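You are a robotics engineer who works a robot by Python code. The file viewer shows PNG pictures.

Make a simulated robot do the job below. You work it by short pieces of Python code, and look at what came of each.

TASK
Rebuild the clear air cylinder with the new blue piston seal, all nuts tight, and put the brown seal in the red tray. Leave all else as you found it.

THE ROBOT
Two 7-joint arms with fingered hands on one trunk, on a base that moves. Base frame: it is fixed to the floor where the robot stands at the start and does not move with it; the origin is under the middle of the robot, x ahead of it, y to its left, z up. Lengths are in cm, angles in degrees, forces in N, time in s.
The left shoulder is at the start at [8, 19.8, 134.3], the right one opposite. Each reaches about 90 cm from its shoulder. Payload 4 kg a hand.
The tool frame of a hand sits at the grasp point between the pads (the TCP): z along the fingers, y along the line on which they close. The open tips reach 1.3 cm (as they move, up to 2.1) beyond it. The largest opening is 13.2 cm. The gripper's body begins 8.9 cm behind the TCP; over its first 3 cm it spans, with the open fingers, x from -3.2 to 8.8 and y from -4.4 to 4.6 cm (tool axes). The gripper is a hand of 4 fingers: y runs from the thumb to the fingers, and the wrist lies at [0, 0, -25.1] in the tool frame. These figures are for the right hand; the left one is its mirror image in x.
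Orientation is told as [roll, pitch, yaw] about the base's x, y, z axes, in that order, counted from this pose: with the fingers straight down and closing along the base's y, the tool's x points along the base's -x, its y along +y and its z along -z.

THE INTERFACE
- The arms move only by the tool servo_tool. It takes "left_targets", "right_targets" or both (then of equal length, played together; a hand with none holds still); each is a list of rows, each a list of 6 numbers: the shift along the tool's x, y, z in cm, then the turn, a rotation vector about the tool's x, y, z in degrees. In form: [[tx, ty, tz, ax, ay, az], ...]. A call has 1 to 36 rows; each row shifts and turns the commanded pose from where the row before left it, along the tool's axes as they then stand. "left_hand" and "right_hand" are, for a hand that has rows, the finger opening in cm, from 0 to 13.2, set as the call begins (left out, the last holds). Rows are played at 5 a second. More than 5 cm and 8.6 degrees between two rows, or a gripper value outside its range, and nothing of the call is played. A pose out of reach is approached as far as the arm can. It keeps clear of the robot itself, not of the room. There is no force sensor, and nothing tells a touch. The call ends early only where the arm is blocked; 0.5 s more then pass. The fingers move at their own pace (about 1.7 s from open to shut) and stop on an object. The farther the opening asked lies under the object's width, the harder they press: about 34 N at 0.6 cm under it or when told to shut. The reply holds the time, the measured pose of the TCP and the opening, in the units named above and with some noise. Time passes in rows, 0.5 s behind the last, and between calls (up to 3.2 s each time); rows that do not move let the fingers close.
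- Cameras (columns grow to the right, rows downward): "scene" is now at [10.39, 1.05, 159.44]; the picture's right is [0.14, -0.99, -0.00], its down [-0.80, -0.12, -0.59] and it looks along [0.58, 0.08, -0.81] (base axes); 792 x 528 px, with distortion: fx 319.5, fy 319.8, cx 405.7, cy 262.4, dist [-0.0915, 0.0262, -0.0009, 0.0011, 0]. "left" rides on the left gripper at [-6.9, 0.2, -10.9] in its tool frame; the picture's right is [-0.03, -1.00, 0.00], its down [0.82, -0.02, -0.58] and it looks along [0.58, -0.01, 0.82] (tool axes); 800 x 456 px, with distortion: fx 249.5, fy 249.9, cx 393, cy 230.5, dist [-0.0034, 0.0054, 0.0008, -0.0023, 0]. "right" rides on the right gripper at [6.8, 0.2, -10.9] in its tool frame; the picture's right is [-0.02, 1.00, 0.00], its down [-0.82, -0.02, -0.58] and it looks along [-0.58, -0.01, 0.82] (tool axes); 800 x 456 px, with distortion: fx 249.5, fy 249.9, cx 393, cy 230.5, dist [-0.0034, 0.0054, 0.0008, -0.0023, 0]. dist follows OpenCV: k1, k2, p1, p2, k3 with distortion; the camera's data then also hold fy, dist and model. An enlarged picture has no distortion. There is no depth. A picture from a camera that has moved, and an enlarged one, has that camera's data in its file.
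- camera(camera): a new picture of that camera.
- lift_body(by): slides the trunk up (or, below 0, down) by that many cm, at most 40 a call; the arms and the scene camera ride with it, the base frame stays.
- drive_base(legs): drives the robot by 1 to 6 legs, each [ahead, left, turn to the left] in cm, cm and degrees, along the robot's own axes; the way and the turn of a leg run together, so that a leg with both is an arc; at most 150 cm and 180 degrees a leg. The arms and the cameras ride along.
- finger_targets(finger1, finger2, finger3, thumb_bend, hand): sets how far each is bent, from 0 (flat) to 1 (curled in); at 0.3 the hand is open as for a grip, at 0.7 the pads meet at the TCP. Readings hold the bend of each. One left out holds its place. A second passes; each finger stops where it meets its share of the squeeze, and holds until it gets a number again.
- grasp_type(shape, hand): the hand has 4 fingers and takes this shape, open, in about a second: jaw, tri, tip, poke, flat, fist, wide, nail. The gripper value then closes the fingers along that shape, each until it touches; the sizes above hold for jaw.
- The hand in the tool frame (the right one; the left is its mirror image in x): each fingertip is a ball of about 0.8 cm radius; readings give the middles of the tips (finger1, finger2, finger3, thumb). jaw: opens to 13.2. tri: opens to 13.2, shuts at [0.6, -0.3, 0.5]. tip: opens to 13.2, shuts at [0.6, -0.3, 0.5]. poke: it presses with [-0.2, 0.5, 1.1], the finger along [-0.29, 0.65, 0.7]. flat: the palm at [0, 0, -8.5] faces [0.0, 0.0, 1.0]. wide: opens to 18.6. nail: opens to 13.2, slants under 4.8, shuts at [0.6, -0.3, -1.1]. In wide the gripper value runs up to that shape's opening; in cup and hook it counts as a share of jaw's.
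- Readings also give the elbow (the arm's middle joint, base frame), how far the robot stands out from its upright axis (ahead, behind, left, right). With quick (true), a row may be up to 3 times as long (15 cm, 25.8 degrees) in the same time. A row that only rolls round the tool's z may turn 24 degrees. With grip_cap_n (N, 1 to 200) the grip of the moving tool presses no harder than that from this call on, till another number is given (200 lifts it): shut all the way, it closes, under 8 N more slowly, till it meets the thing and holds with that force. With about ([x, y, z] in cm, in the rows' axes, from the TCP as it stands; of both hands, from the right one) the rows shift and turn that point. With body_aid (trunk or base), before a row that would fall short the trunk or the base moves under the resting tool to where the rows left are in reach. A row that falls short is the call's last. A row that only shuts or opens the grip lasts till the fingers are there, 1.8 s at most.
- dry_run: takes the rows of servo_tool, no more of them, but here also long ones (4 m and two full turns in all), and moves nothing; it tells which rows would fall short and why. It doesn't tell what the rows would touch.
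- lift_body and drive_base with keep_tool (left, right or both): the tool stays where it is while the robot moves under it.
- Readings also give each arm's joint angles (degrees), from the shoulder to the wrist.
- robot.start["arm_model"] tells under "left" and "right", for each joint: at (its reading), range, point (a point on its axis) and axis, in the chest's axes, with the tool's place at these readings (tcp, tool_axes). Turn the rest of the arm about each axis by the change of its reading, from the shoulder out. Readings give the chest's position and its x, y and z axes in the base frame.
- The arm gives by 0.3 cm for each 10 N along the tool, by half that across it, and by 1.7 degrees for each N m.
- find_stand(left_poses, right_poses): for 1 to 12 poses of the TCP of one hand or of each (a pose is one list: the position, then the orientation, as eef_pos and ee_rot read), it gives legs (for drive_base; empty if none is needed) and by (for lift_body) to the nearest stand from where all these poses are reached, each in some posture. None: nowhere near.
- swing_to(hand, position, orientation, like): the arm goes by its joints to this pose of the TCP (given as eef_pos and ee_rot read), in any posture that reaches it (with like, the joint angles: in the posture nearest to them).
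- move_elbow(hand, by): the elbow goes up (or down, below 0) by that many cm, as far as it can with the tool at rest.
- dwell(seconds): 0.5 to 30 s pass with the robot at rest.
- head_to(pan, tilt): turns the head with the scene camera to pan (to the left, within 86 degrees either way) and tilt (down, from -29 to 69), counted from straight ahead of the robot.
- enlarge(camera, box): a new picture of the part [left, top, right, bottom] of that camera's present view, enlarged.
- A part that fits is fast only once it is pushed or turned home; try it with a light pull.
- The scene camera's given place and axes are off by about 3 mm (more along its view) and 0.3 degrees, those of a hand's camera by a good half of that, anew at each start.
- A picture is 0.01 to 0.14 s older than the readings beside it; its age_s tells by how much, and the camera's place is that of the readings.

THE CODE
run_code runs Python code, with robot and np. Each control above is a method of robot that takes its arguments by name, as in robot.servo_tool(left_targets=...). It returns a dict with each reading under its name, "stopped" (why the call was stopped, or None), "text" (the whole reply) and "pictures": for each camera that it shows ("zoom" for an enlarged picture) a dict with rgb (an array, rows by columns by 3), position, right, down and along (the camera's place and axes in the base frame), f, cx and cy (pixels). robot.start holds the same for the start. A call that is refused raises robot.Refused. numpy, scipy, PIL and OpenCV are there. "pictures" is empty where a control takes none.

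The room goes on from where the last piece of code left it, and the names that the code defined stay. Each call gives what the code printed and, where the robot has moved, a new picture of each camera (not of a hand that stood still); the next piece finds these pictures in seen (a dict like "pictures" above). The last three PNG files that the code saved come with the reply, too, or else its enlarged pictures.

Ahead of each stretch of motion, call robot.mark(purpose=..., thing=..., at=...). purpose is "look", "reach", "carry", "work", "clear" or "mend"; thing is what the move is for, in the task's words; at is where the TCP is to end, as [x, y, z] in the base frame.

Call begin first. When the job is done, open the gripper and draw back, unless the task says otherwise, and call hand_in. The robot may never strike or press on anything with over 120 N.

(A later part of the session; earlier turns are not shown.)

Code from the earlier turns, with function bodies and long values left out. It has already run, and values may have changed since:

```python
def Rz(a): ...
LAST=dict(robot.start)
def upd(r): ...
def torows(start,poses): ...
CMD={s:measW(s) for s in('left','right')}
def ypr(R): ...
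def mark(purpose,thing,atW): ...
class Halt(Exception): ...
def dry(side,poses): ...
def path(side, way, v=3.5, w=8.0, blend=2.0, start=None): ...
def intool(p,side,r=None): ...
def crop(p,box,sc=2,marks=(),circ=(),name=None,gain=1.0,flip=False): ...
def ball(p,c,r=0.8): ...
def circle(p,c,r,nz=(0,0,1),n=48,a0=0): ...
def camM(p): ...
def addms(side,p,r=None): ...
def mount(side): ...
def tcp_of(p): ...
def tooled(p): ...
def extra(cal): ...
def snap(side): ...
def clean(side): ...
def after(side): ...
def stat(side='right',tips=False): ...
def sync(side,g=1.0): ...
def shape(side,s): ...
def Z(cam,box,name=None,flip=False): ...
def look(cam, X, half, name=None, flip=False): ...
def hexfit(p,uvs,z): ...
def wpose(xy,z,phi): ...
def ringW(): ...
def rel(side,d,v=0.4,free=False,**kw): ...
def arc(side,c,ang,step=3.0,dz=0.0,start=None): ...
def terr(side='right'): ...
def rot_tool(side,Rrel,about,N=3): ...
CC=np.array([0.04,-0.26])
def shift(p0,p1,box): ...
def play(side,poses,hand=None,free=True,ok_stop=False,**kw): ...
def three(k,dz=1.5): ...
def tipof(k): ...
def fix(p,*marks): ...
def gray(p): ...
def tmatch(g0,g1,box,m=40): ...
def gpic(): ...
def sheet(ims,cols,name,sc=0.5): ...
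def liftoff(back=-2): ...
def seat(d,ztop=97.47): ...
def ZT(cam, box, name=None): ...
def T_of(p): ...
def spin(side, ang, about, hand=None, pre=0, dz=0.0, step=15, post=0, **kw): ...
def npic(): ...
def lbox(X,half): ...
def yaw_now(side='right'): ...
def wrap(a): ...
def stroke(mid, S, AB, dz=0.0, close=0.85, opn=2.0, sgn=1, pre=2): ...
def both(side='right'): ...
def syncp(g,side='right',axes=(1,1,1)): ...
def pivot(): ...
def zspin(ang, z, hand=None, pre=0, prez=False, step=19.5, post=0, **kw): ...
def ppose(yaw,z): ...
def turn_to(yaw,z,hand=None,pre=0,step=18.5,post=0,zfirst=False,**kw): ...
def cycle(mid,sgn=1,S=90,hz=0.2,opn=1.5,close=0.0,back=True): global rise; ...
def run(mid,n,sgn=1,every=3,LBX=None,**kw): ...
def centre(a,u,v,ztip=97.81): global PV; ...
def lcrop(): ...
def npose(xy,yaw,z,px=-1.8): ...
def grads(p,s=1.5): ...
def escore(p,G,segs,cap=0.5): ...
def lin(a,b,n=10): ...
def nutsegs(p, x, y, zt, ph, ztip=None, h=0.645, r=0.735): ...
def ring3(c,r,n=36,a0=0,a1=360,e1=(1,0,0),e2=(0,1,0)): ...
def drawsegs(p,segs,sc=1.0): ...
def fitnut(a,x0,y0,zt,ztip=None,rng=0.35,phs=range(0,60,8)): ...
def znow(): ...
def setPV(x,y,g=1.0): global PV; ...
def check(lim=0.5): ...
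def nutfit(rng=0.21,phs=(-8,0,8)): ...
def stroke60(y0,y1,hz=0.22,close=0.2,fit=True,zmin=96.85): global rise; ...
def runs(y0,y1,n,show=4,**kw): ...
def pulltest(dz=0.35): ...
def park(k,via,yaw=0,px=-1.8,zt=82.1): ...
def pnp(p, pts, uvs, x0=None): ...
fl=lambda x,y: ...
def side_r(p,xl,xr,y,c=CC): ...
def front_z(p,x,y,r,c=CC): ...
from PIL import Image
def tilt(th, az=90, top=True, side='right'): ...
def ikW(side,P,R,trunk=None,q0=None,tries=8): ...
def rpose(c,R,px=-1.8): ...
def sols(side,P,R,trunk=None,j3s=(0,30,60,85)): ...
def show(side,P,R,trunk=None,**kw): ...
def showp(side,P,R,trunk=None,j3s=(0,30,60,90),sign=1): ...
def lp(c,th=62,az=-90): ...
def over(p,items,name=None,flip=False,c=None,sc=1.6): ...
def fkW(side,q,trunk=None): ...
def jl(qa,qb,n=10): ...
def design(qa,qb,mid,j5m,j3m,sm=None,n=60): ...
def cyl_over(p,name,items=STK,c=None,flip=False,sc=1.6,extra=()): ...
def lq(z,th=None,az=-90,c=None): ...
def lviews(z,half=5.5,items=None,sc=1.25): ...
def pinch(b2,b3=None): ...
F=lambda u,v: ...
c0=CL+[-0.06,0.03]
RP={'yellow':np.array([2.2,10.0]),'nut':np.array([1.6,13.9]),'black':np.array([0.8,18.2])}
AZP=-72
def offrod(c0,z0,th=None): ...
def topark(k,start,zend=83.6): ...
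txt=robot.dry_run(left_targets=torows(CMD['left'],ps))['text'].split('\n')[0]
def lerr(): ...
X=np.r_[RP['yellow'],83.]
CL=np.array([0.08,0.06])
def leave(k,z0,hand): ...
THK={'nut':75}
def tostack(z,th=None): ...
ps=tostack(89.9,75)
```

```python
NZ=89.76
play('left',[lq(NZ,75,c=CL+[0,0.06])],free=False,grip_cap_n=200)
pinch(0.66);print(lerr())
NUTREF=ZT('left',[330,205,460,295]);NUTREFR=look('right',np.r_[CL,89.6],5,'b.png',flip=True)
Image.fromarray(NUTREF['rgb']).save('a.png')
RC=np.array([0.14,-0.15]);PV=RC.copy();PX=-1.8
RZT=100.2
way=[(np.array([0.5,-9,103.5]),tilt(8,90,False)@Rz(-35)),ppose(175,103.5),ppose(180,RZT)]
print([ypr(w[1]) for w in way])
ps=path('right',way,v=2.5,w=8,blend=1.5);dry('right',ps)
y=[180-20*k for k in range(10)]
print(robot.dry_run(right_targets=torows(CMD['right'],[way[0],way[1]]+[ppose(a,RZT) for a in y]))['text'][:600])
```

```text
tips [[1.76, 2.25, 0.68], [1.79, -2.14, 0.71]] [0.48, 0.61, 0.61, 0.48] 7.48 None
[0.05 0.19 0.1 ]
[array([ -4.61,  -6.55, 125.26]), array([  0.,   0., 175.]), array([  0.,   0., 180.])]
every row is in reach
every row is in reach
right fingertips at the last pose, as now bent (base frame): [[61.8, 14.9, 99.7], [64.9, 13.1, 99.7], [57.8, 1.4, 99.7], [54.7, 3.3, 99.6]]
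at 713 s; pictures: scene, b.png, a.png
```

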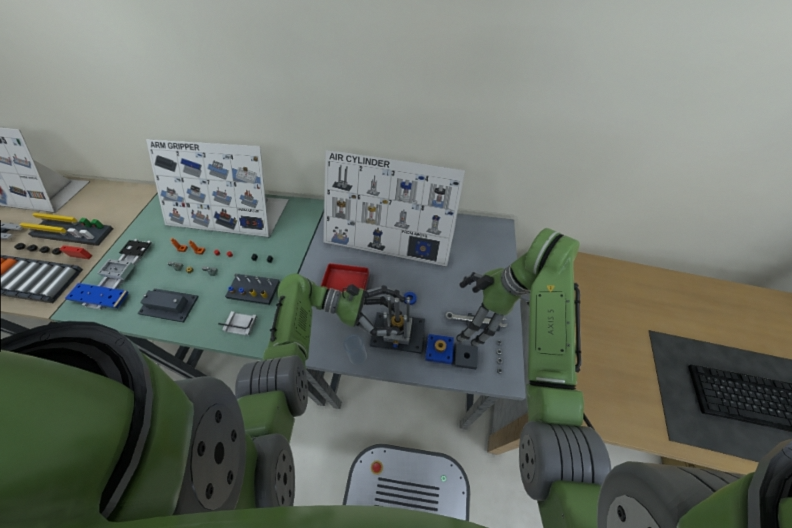

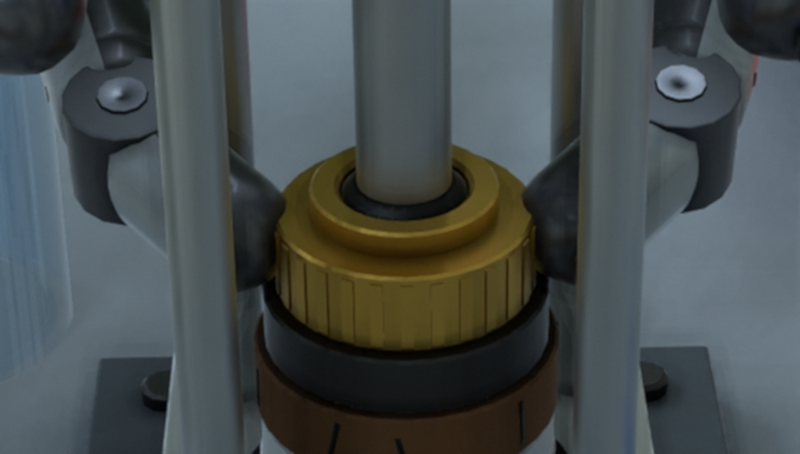

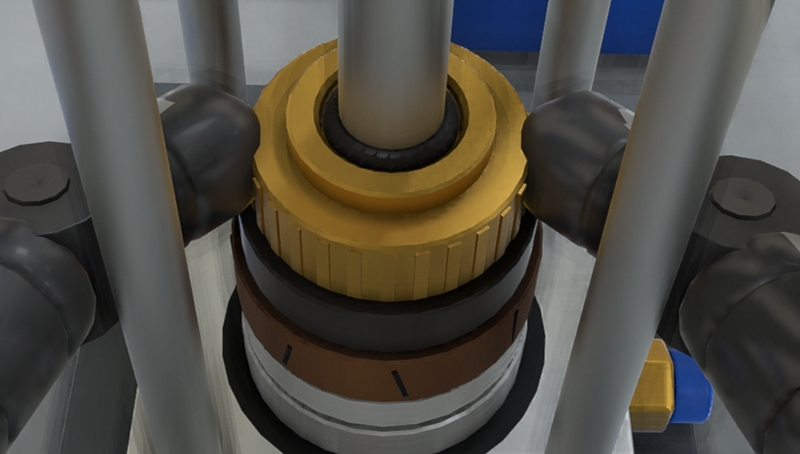

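```python
def play2(L,Rr,lh=None,rh=None,**kw):
    n=max(len(L),len(Rr));L=list(L)+[L[-1]]*(n-len(L));Rr=list(Rr)+[Rr[-1]]*(n-len(Rr))
    a={'left_targets':torows(CMD['left'],L),'right_targets':torows(CMD['right'],Rr)}
    if lh is not None: a['left_hand']=float(lh)
    if rh is not None: a['right_hand']=float(rh)
    r=upd(robot.servo_tool(**a,**kw));CMD['left']=(L[-1][0].copy(),L[-1][1].copy());CMD['right']=(Rr[-1][0].copy(),Rr[-1][1].copy())
    after('left');after('right')
    if r['stopped']:
        print('STOPPED',r['stopped']);stat('left');stat('right');sync('left');sync('right');raise Halt(r['stopped'])
    return r
CN=CL+[0.02,0.2]
mark('reach','piston rod',ppose(180,RZT)[0])
play2([lq(NZ,75,c=CN)],ps,rh=3.0);stat('right',True);stat('left',True)
def rview(name='a.png'):
    p=ZT('right',[325,195,465,275]);
    crop(p,(0,0,800,p['rgb'].shape[0]),1.25,circ=[ball(p,np.array(t)) for t in LAST['right_fingertips'][1:3]]+[circle(p,(PX,0,CMD['right'][0][2]-100.7),0.38)],name=name);return p
rview();b=Z('left',[250,0,550,330],'b.png')
```

```text
right t 716.2 pos [  1.9   -0.23 100.25] rpy [  0.1   -0.16 179.86] err [-0.04 -0.08  0.05] [-0.1   0.16 -0.14] open 3.06 j [ -35.    2.   75.   26.  134.  129. -101.] trunk 139.42 stop None
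  tips [[1.85, 2.28, 0.54], [-1.87, 2.28, 0.51], [-1.8, -2.32, 0.51], [1.81, -2.19, 0.48]] [0.61, 0.61, 0.61, 0.6]
left t 716.2 pos [ 0.08  0.39 91.64] rpy [ -0.07 -75.13 -90.03] err [-0.02  0.12  0.01] [-0.13  0.02 -0.1 ] open 7.48 j [  19.   -4.   46.   27.  114. -127.   19.] trunk 139.42 stop None
  tips [[-1.75, 4.5, 0.56], [1.76, 2.25, 0.68], [1.82, -2.24, 0.81], [-1.74, -4.5, 0.48]] [0.48, 0.61, 0.61, 0.48]
at 716 s; pictures: scene, right, a.png, b.png
```

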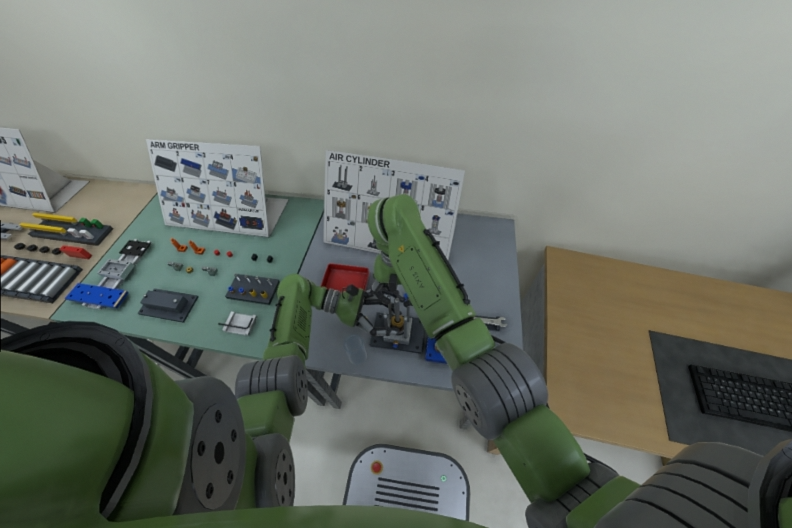

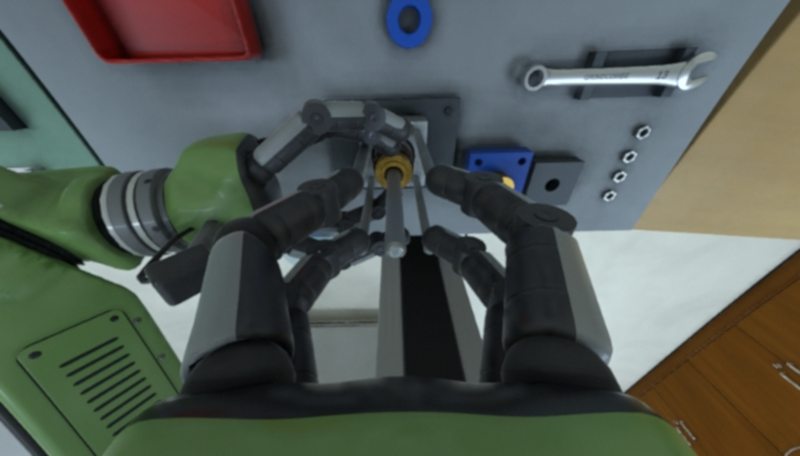

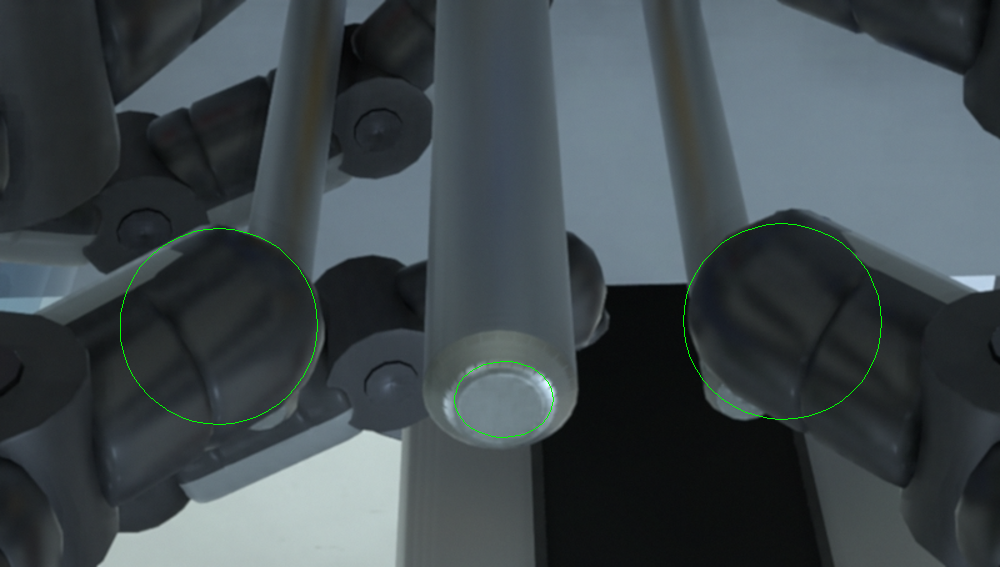

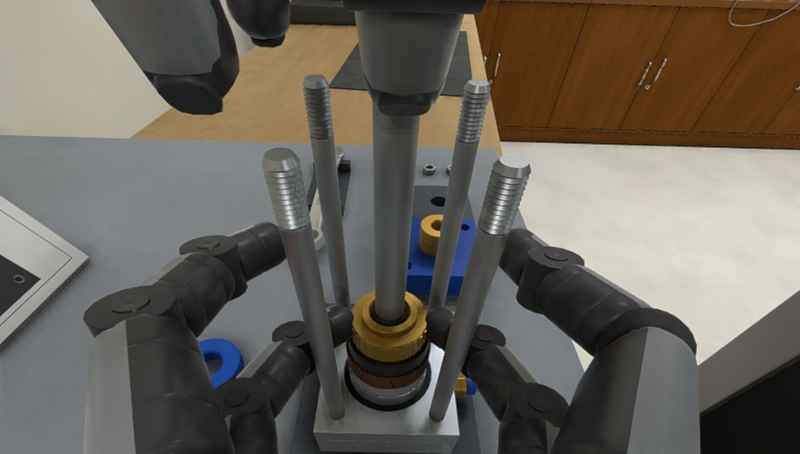

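```python
def npicL(): return ZT('left',[335,210,455,300])
mark('work','brass nut',ppose(120,RZT)[0])
L0_=npicL()
play('right',[ppose(180,RZT)]*4,hand=0.0,free=False)
print(LAST['right_fingertips'],both()-CMD['right'][0]);R0_=rview('c.png')
play('right',[ppose(a,RZT) for a in(175,167,157,145,132,120)],free=False,quick=True)
stat('right',True);stat('left',True)
L1_=npicL();R1_=rview('b.png')
sheet([L0_['rgb'],L1_['rgb']],2,'a.png',1.0)
```

```text
[[1.8, 0.13, 0.04], [-1.82, 0.98, 0.53], [-1.76, -0.4, 0.14], [1.68, -1.08, 0.63]] [-0.23  0.19  0.06]
right t 720.3 pos [  0.93  -1.68 100.18] rpy [  0.05   0.02 119.78] err [-0.11  0.03 -0.02] [-0.04  0.03 -0.22] open 0.46 j [-34.  -2.  70.  40. 128. 137. -47.] trunk 139.46 stop None
  tips [[1.8, 0.13, 0.04], [-1.78, 1.02, 0.61], [-1.86, -0.38, -0.06], [1.87, -1.22, 0.68]] [0.74, 0.69, 0.73, 0.69]
left t 720.3 pos [ 0.08  0.39 91.64] rpy [ -0.07 -75.13 -90.03] err [-0.02  0.12  0.01] [-0.13  0.02 -0.1 ] open 7.49 j [  19.   -4.   46.   27.  114. -128.   20.] trunk 139.46 stop None
  tips [[-1.75, 4.5, 0.56], [1.77, 2.36, 0.84], [1.86, -2.16, 1.0], [-1.74, -4.5, 0.48]] [0.48, 0.6, 0.6, 0.48]
at 720 s; pictures: scene, right, c.png, b.png, a.png
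```

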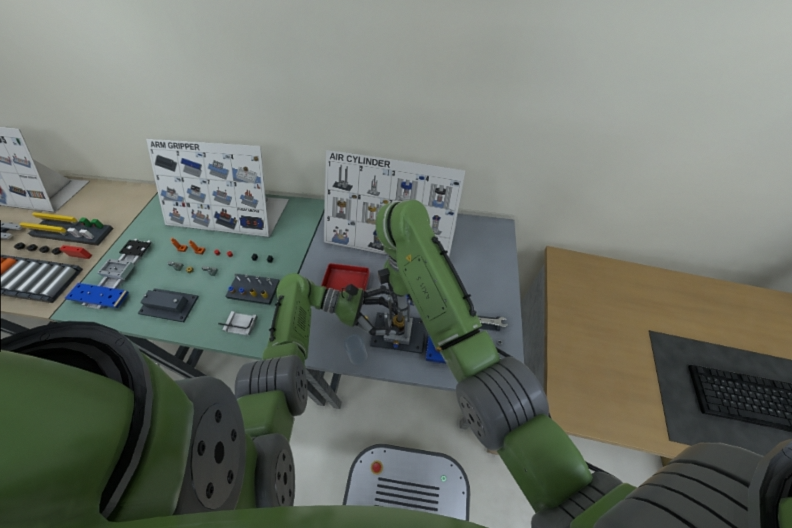

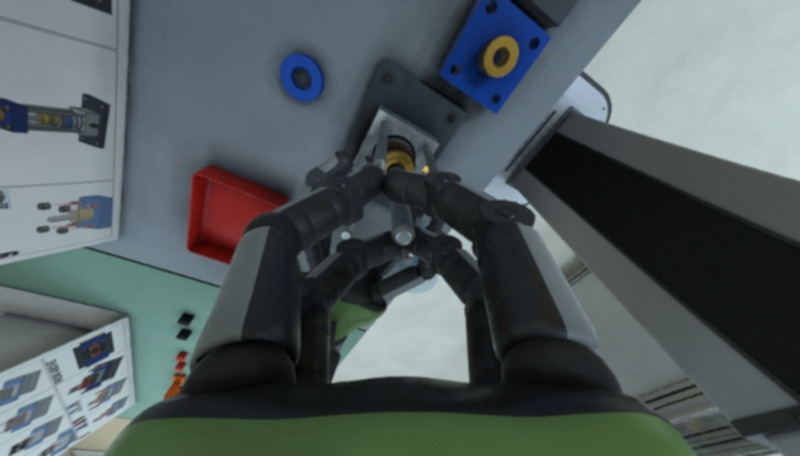

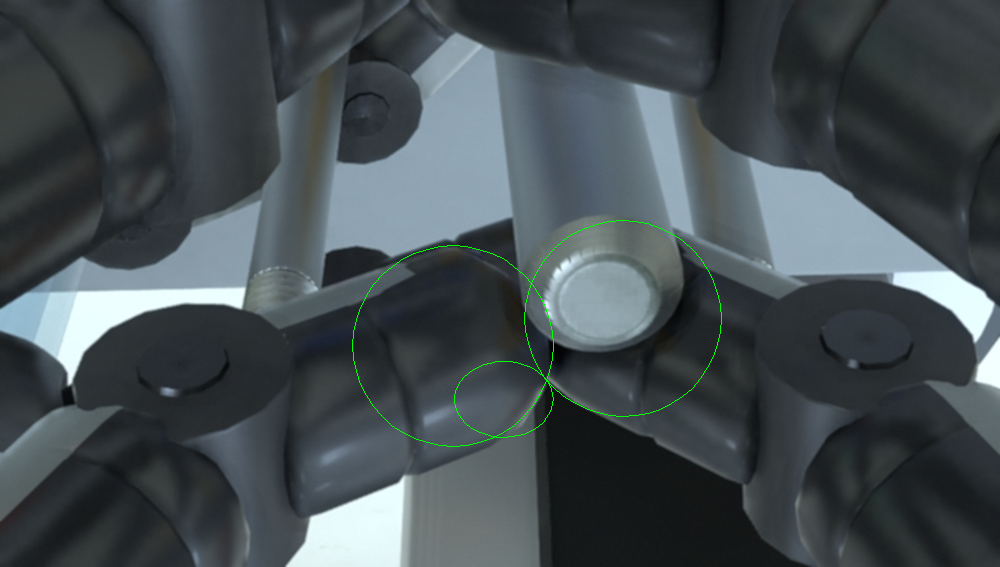

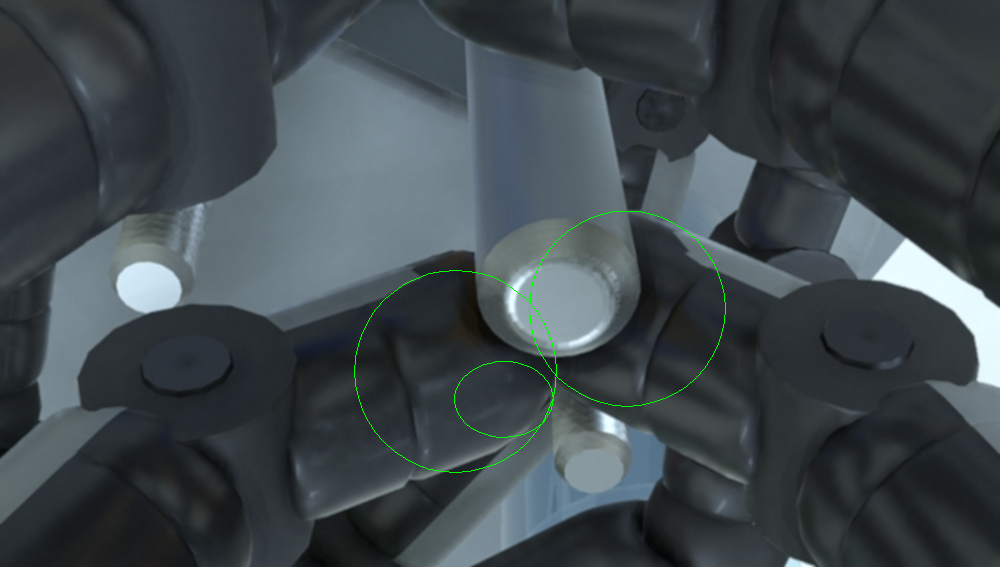

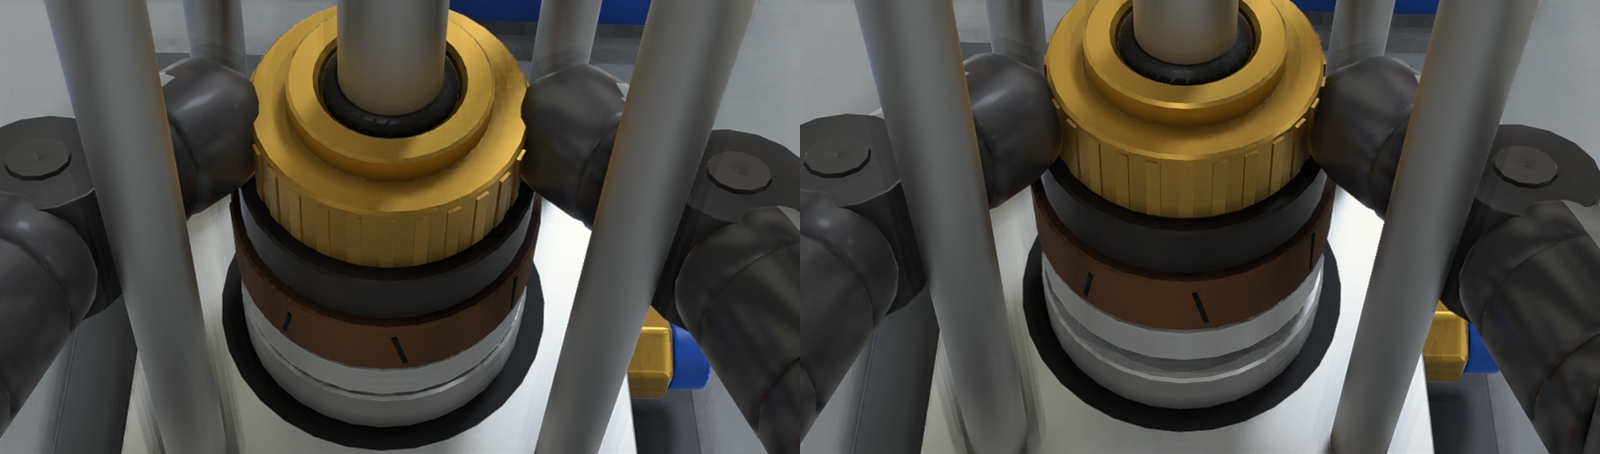

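```python
mark('mend','piston rod',CMD['right'][0])
shape('right','nail');stat('right',True);stat('left',True)
L2_=npicL();sheet([L0_['rgb'],L2_['rgb']],2,'a.png',1.0);rview('b.png');c=Z('left',[250,0,550,330],'c.png')
```

```text
right t 721.2 pos [  0.94  -1.69 100.18] rpy [  0.04   0.03 119.87] err [-0.1   0.02 -0.02] [-0.05  0.02 -0.13] open 12.08 j [-34.  -2.  70.  40. 128. 137. -47.] trunk 139.44 stop None
  tips [[1.79, 7.04, 0.68], [-1.83, 6.97, 0.66], [-1.8, -6.98, 0.68], [1.7, -6.93, 0.67]] [0.32, 0.33, 0.33, 0.33]
left t 721.2 pos [ 0.08  0.39 91.64] rpy [ -0.07 -75.13 -90.03] err [-0.02  0.12  0.01] [-0.13  0.02 -0.1 ] open 7.49 j [  19.   -4.   46.   28.  114. -127.   20.] trunk 139.44 stop None
  tips [[-1.75, 4.5, 0.56], [1.86, 2.05, 0.89], [1.82, -2.09, 1.11], [-1.74, -4.5, 0.48]] [0.48, 0.61, 0.6, 0.48]
at 721 s; pictures: scene, right, a.png, b.png, c.png
```

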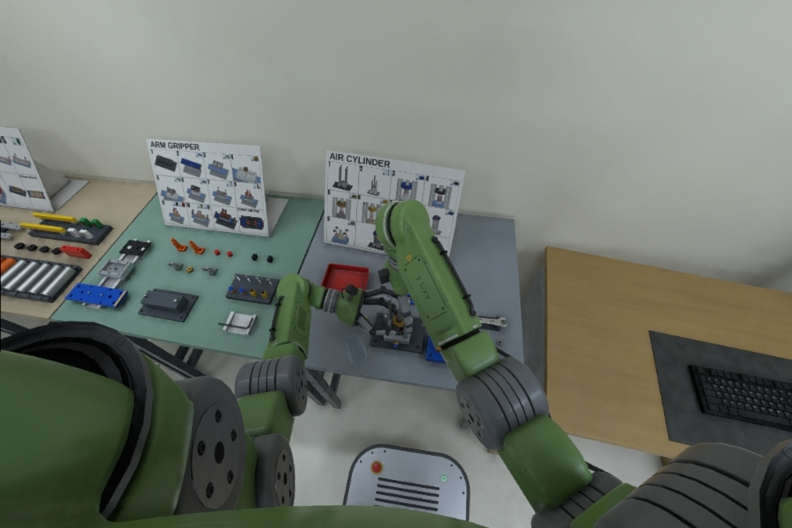

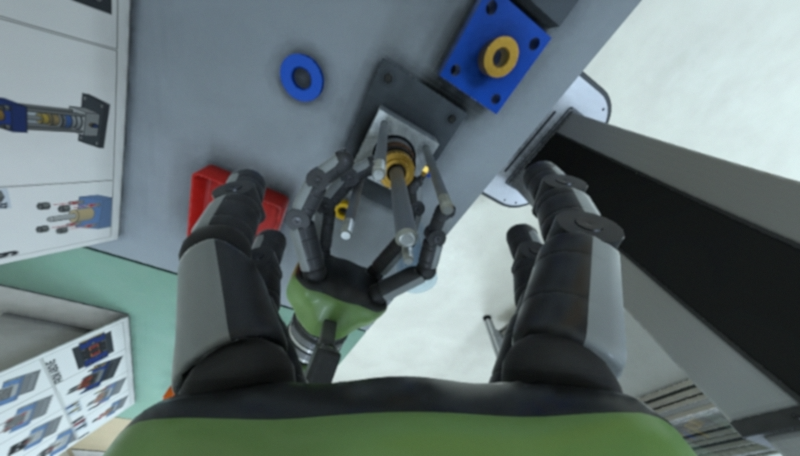

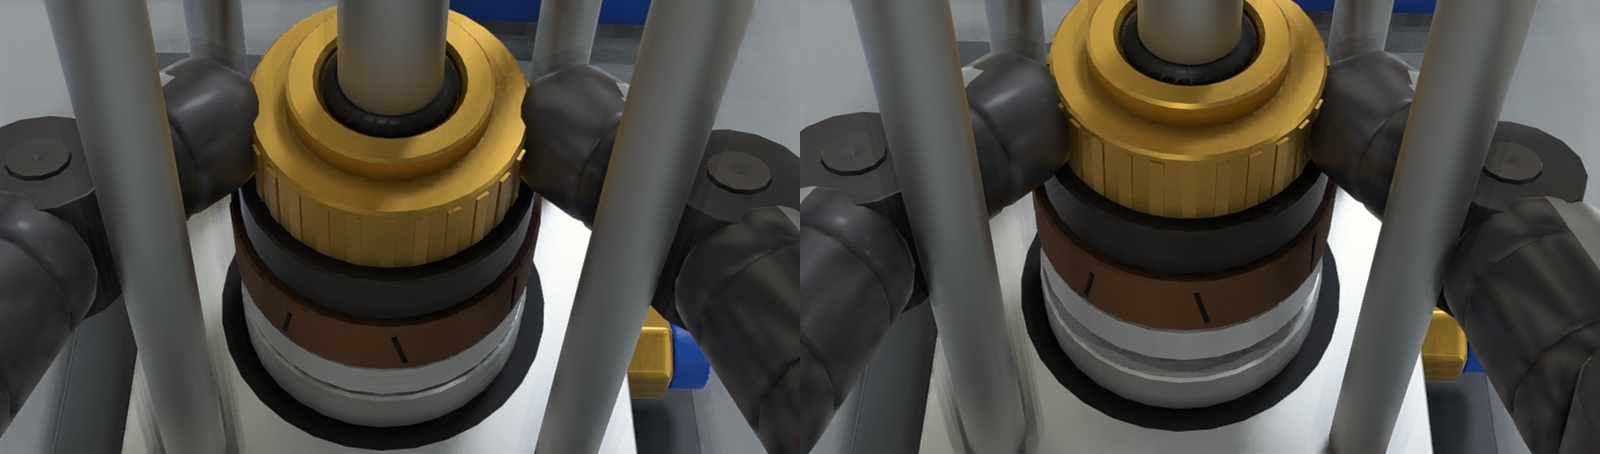

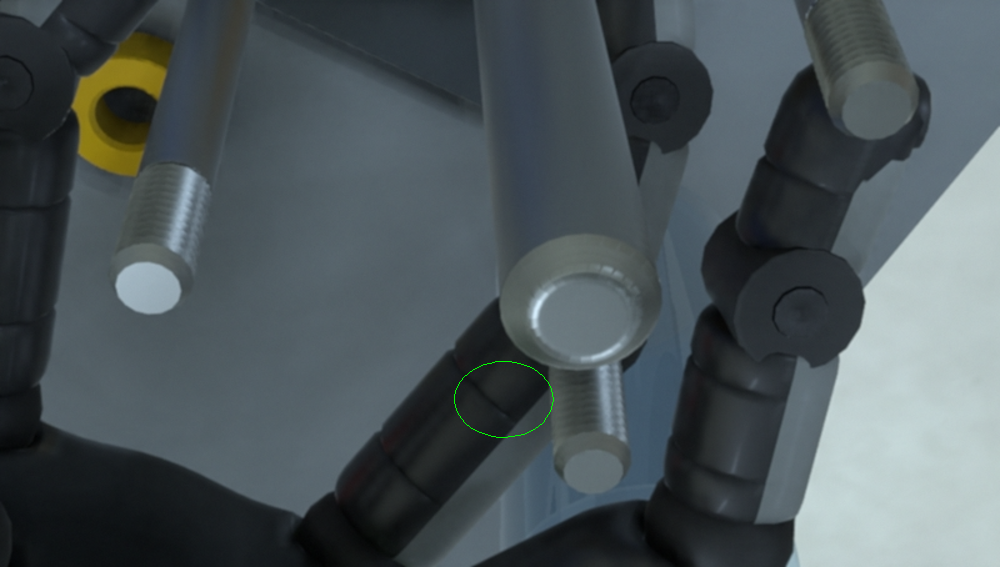

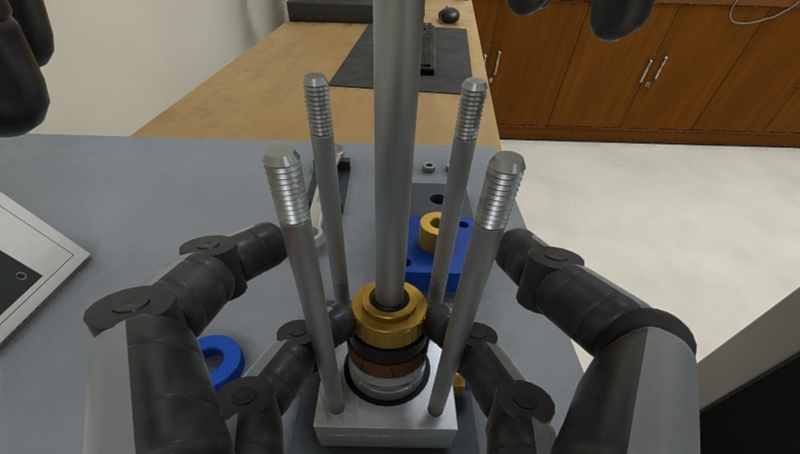

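```python
pinch(0.565);stat('left',True)
L2_=npicL();sheet([L0_['rgb'],L2_['rgb']],2,'a.png',1.0);rview('b.png')
```

```text
tips [[1.84, 3.12, 0.67], [1.78, -3.12, 0.65]] [0.48, 0.56, 0.56, 0.48] 7.49 None
left t 722.3 pos [ 0.01  0.35 91.51] rpy [  0.21 -75.05 -90.16] err [-0.09  0.07 -0.12] [-0.05 -0.05  0.03] open 7.49 j [  19.   -4.   46.   27.  114. -127.   19.] trunk 139.48 stop None
  tips [[-1.75, 4.5, 0.56], [1.84, 3.12, 0.67], [1.78, -3.12, 0.65], [-1.74, -4.5, 0.48]] [0.48, 0.56, 0.56, 0.48]
at 722 s; pictures: scene, right, a.png, b.png
```

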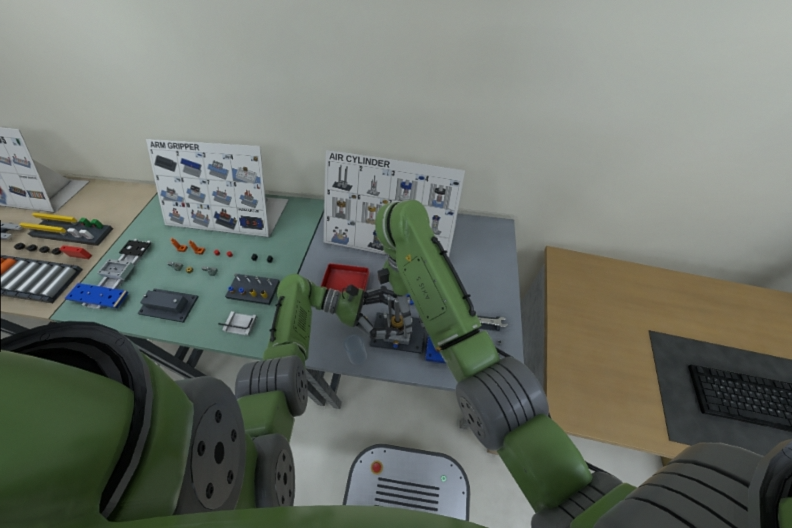

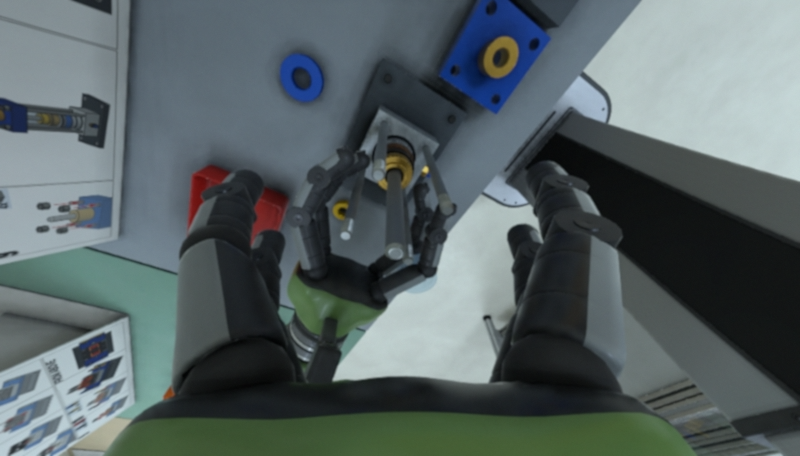

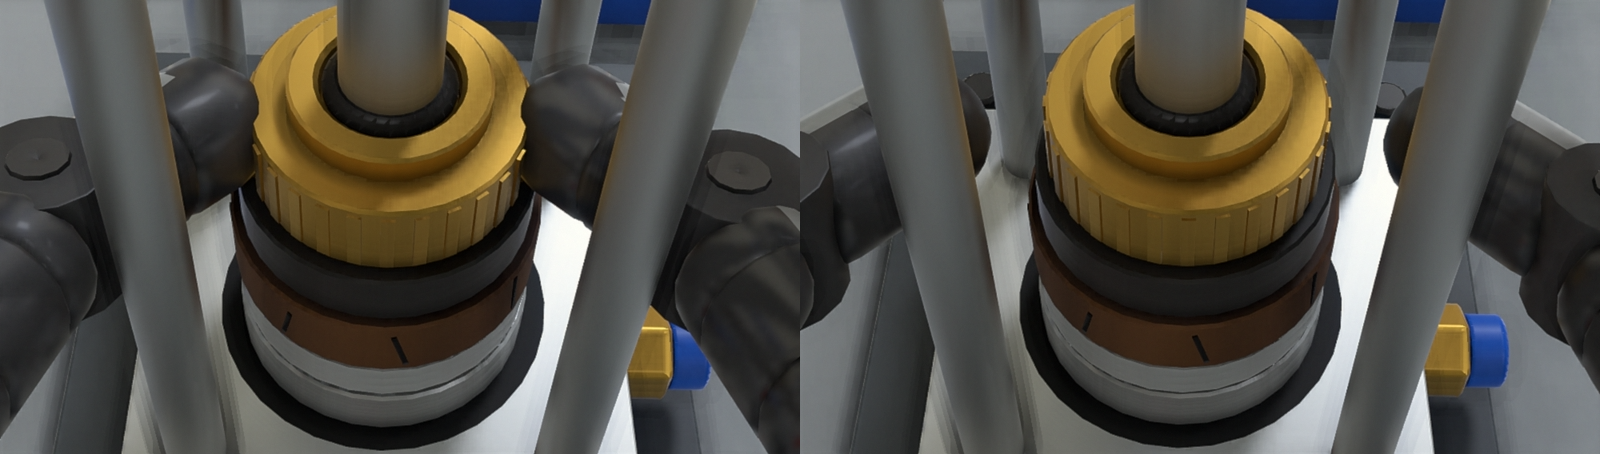

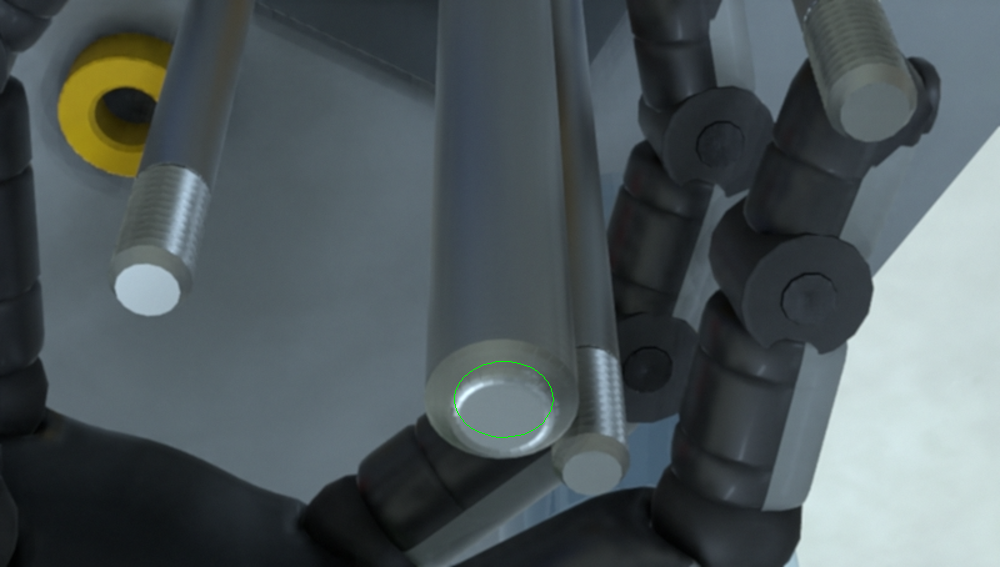

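```python
a=look('right',np.r_[CL,89.8],6.5);P,R=clean('left');T=[P+R@np.array(t) for t in LAST['left_fingertips']]
crop(a,(0,0,800,a['rgb'].shape[0]),1.6,circ=[ball(a,t) for t in T[1:3]]+[circle(a,np.r_[CC,90.0],1.68),circle(a,np.r_[CC,90.35],1.15)],name='a.png')
b=Z('left',[310,195,480,292])
crop(b,(0,0,800,b['rgb'].shape[0]),1.6,circ=[ball(b,t) for t in T[1:3]]+[circle(b,np.r_[CC,90.0],1.68),circle(b,np.r_[CC,90.35],1.15)],name='b.png')
print(T[1],T[2],CMD['left'][0]+CMD['left'][1]@np.array([1.8,0,0.66]))
```

```text
[ 3.13  0.18 89.56] [-3.11  0.18 89.62] [ 0.1   0.11 89.72]
at 722 s; pictures: a.png, b.png
```

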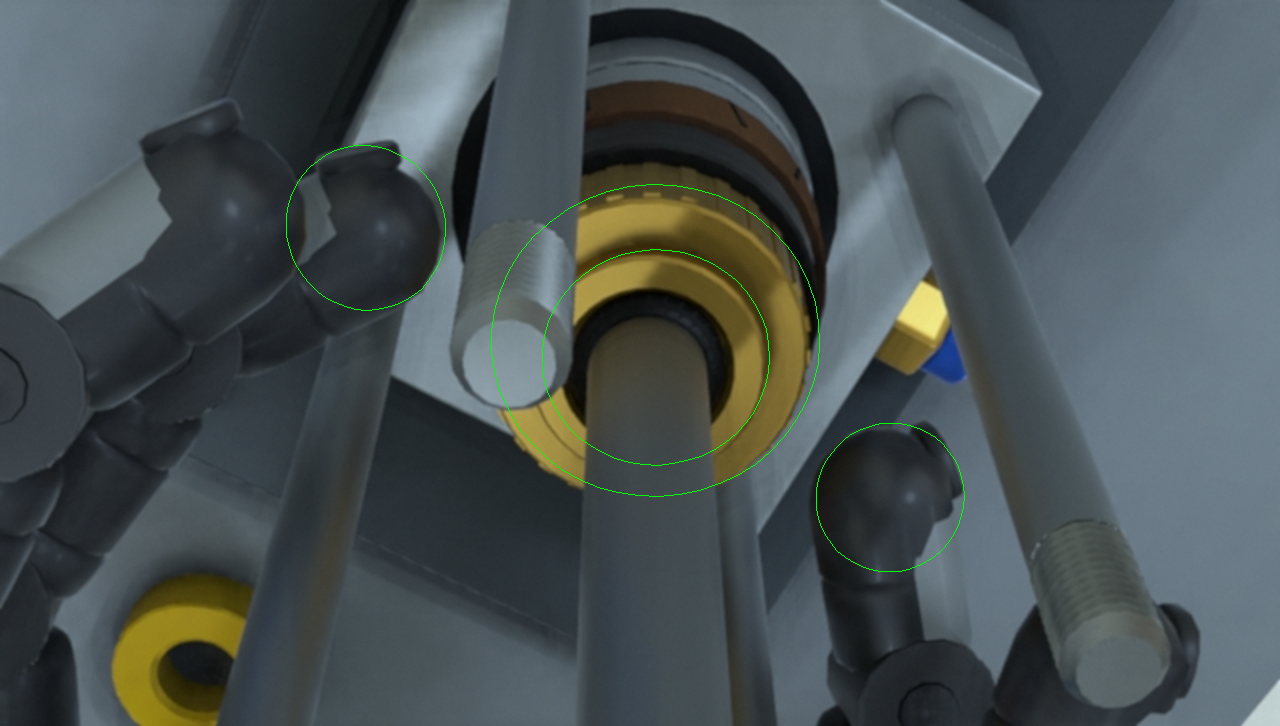

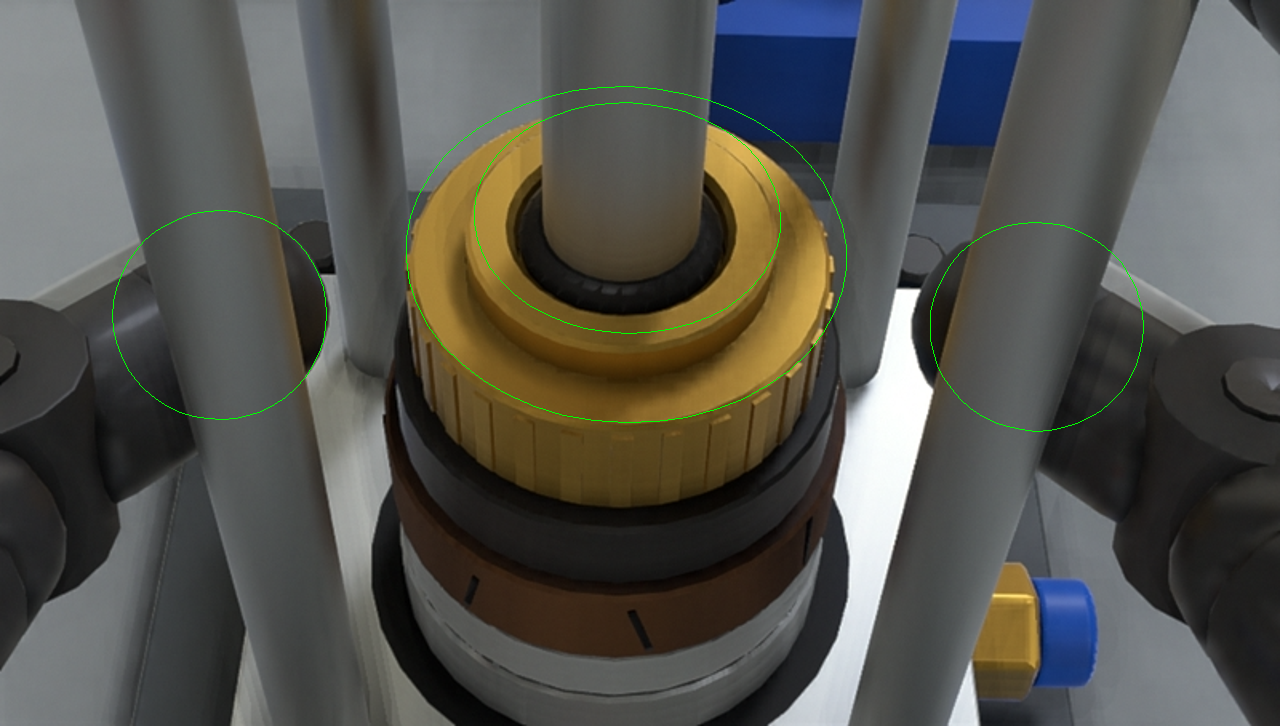

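```python
shape('right','jaw')
CN=np.array([0.12,-0.07]);NZ=89.78
mark('reach','piston rod',ppose(150,RZT)[0])
play2([lq(NZ,75,c=CN)],[ppose(a,RZT) for a in(120,120,120,122,128,136,144,150)],rh=2.3,grip_cap_n=18)
stat('right',True);stat('left',True)
def pover(dz,r,cams=('left','right'),half=5.5,extra=()):
    P,R=clean('left');T=np.array([P+R@np.array(t) for t in LAST['left_fingertips']]);m=(T[1]+T[2])/2;print('pinch centre',m)
    for cam,nm in zip(cams,('a.png','b.png')):
        p=look(cam,m,half)
        crop(p,(0,0,800,p['rgb'].shape[0]),1.4,circ=[ball(p,t) for t in T[1:3]]+[circle(p,m+[0,0,d],rr) for d,rr in [(dz,r)]+list(extra)],name=nm,flip=(cam=='right' and CMD['right'][0][1]<-10))
pover(0.3,1.68,extra=[(0.65,1.15)]);rview('c.png')
```

```text
right t 725.3 pos [  1.79  -1.02 100.19] rpy [  0.07   0.07 149.99] err [ 0.09  0.03 -0.01] [-0.1  -0.03 -0.01] open 2.9 j [-35.  -0.  73.  32. 132. 132. -74.] trunk 139.41 stop None
  tips [[1.79, 1.89, 0.56], [-1.78, 1.88, 0.53], [-1.83, -1.92, 0.48], [1.8, -2.47, 0.49]] [0.64, 0.63, 0.63, 0.59]
left t 725.3 pos [ 0.06  0.07 91.63] rpy [ -0.14 -75.04 -89.84] err [-0.06  0.12 -0.02] [-0.04  0.03  0.03] open 7.49 j [  19.   -4.   45.   29.  114. -127.   20.] trunk 139.41 stop None
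  tips [[-1.75, 4.5, 0.56], [1.84, 3.12, 0.67], [1.78, -3.12, 0.65], [-1.74, -4.5, 0.48]] [0.48, 0.56, 0.56, 0.48]
pinch centre [ 0.06 -0.1  89.71]
at 725 s; pictures: scene, right, left, a.png, b.png, c.png
```

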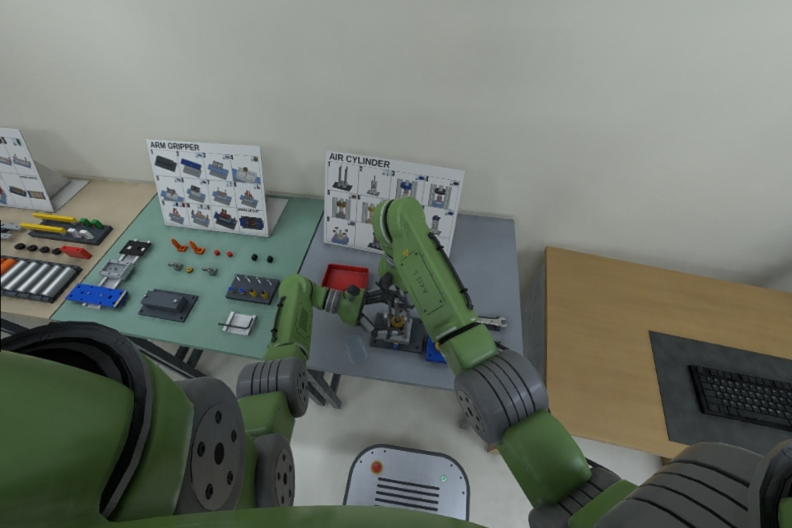

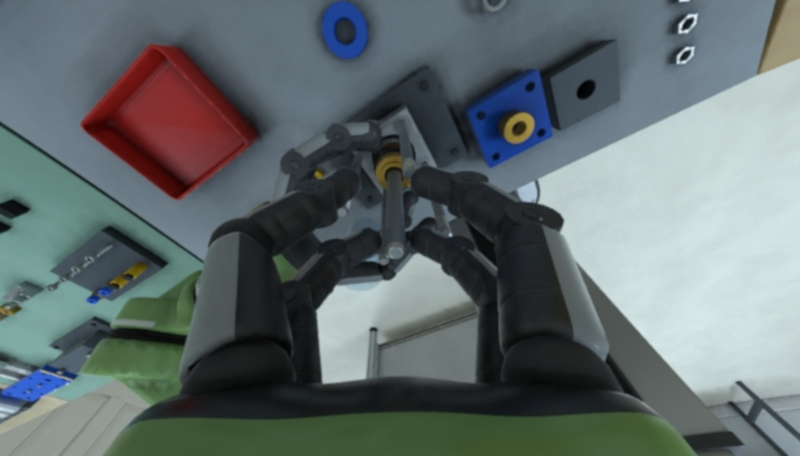

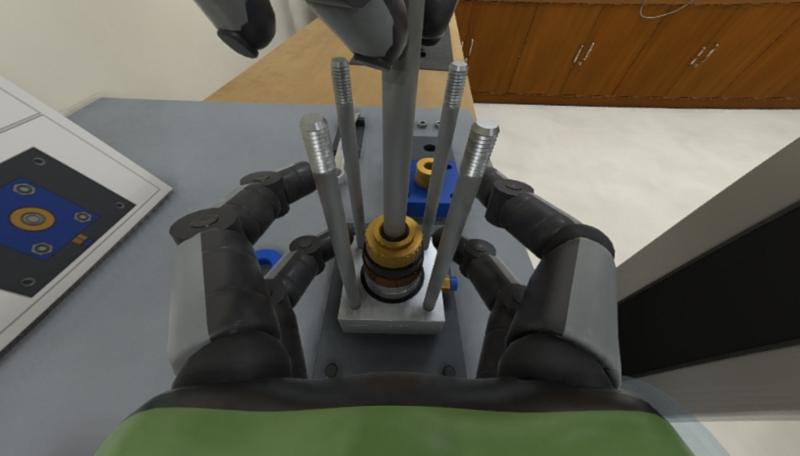

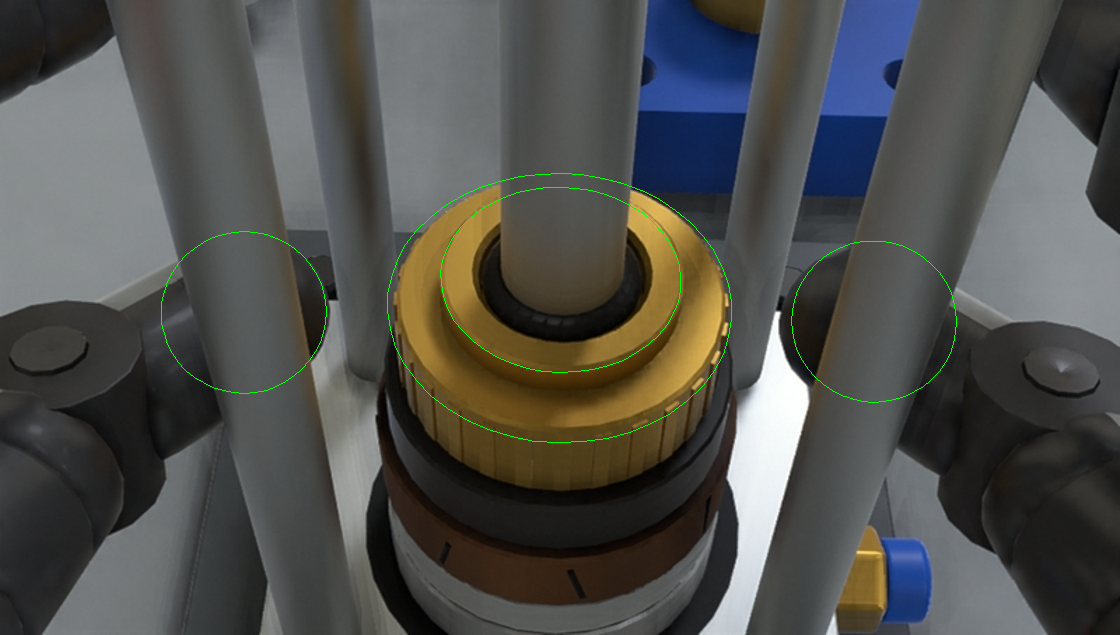

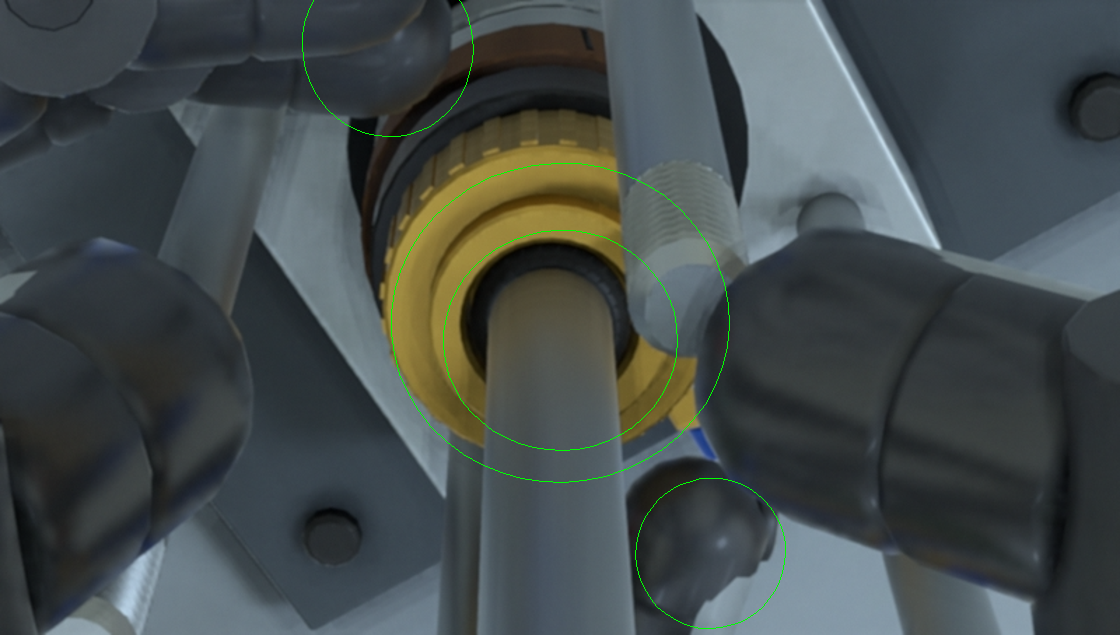

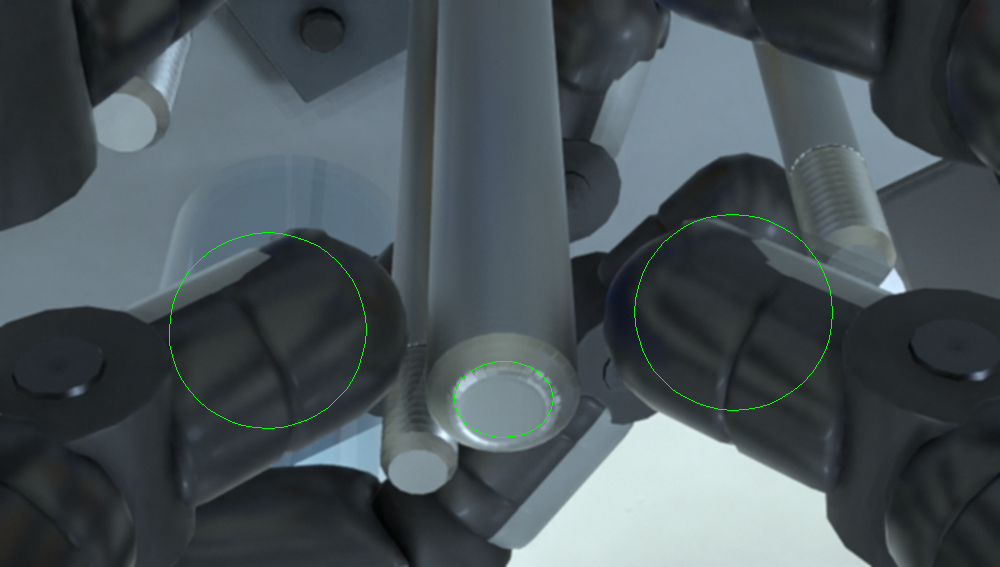

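```python
r=robot.camera(camera='right');print({k:v for k,v in r.items() if k not in('pictures','arm_model')})
p=rview('c.png')
```

```text
{'stopped': None, 'text': 'taken', 'taken': ''}
at 725 s; pictures: c.png
```

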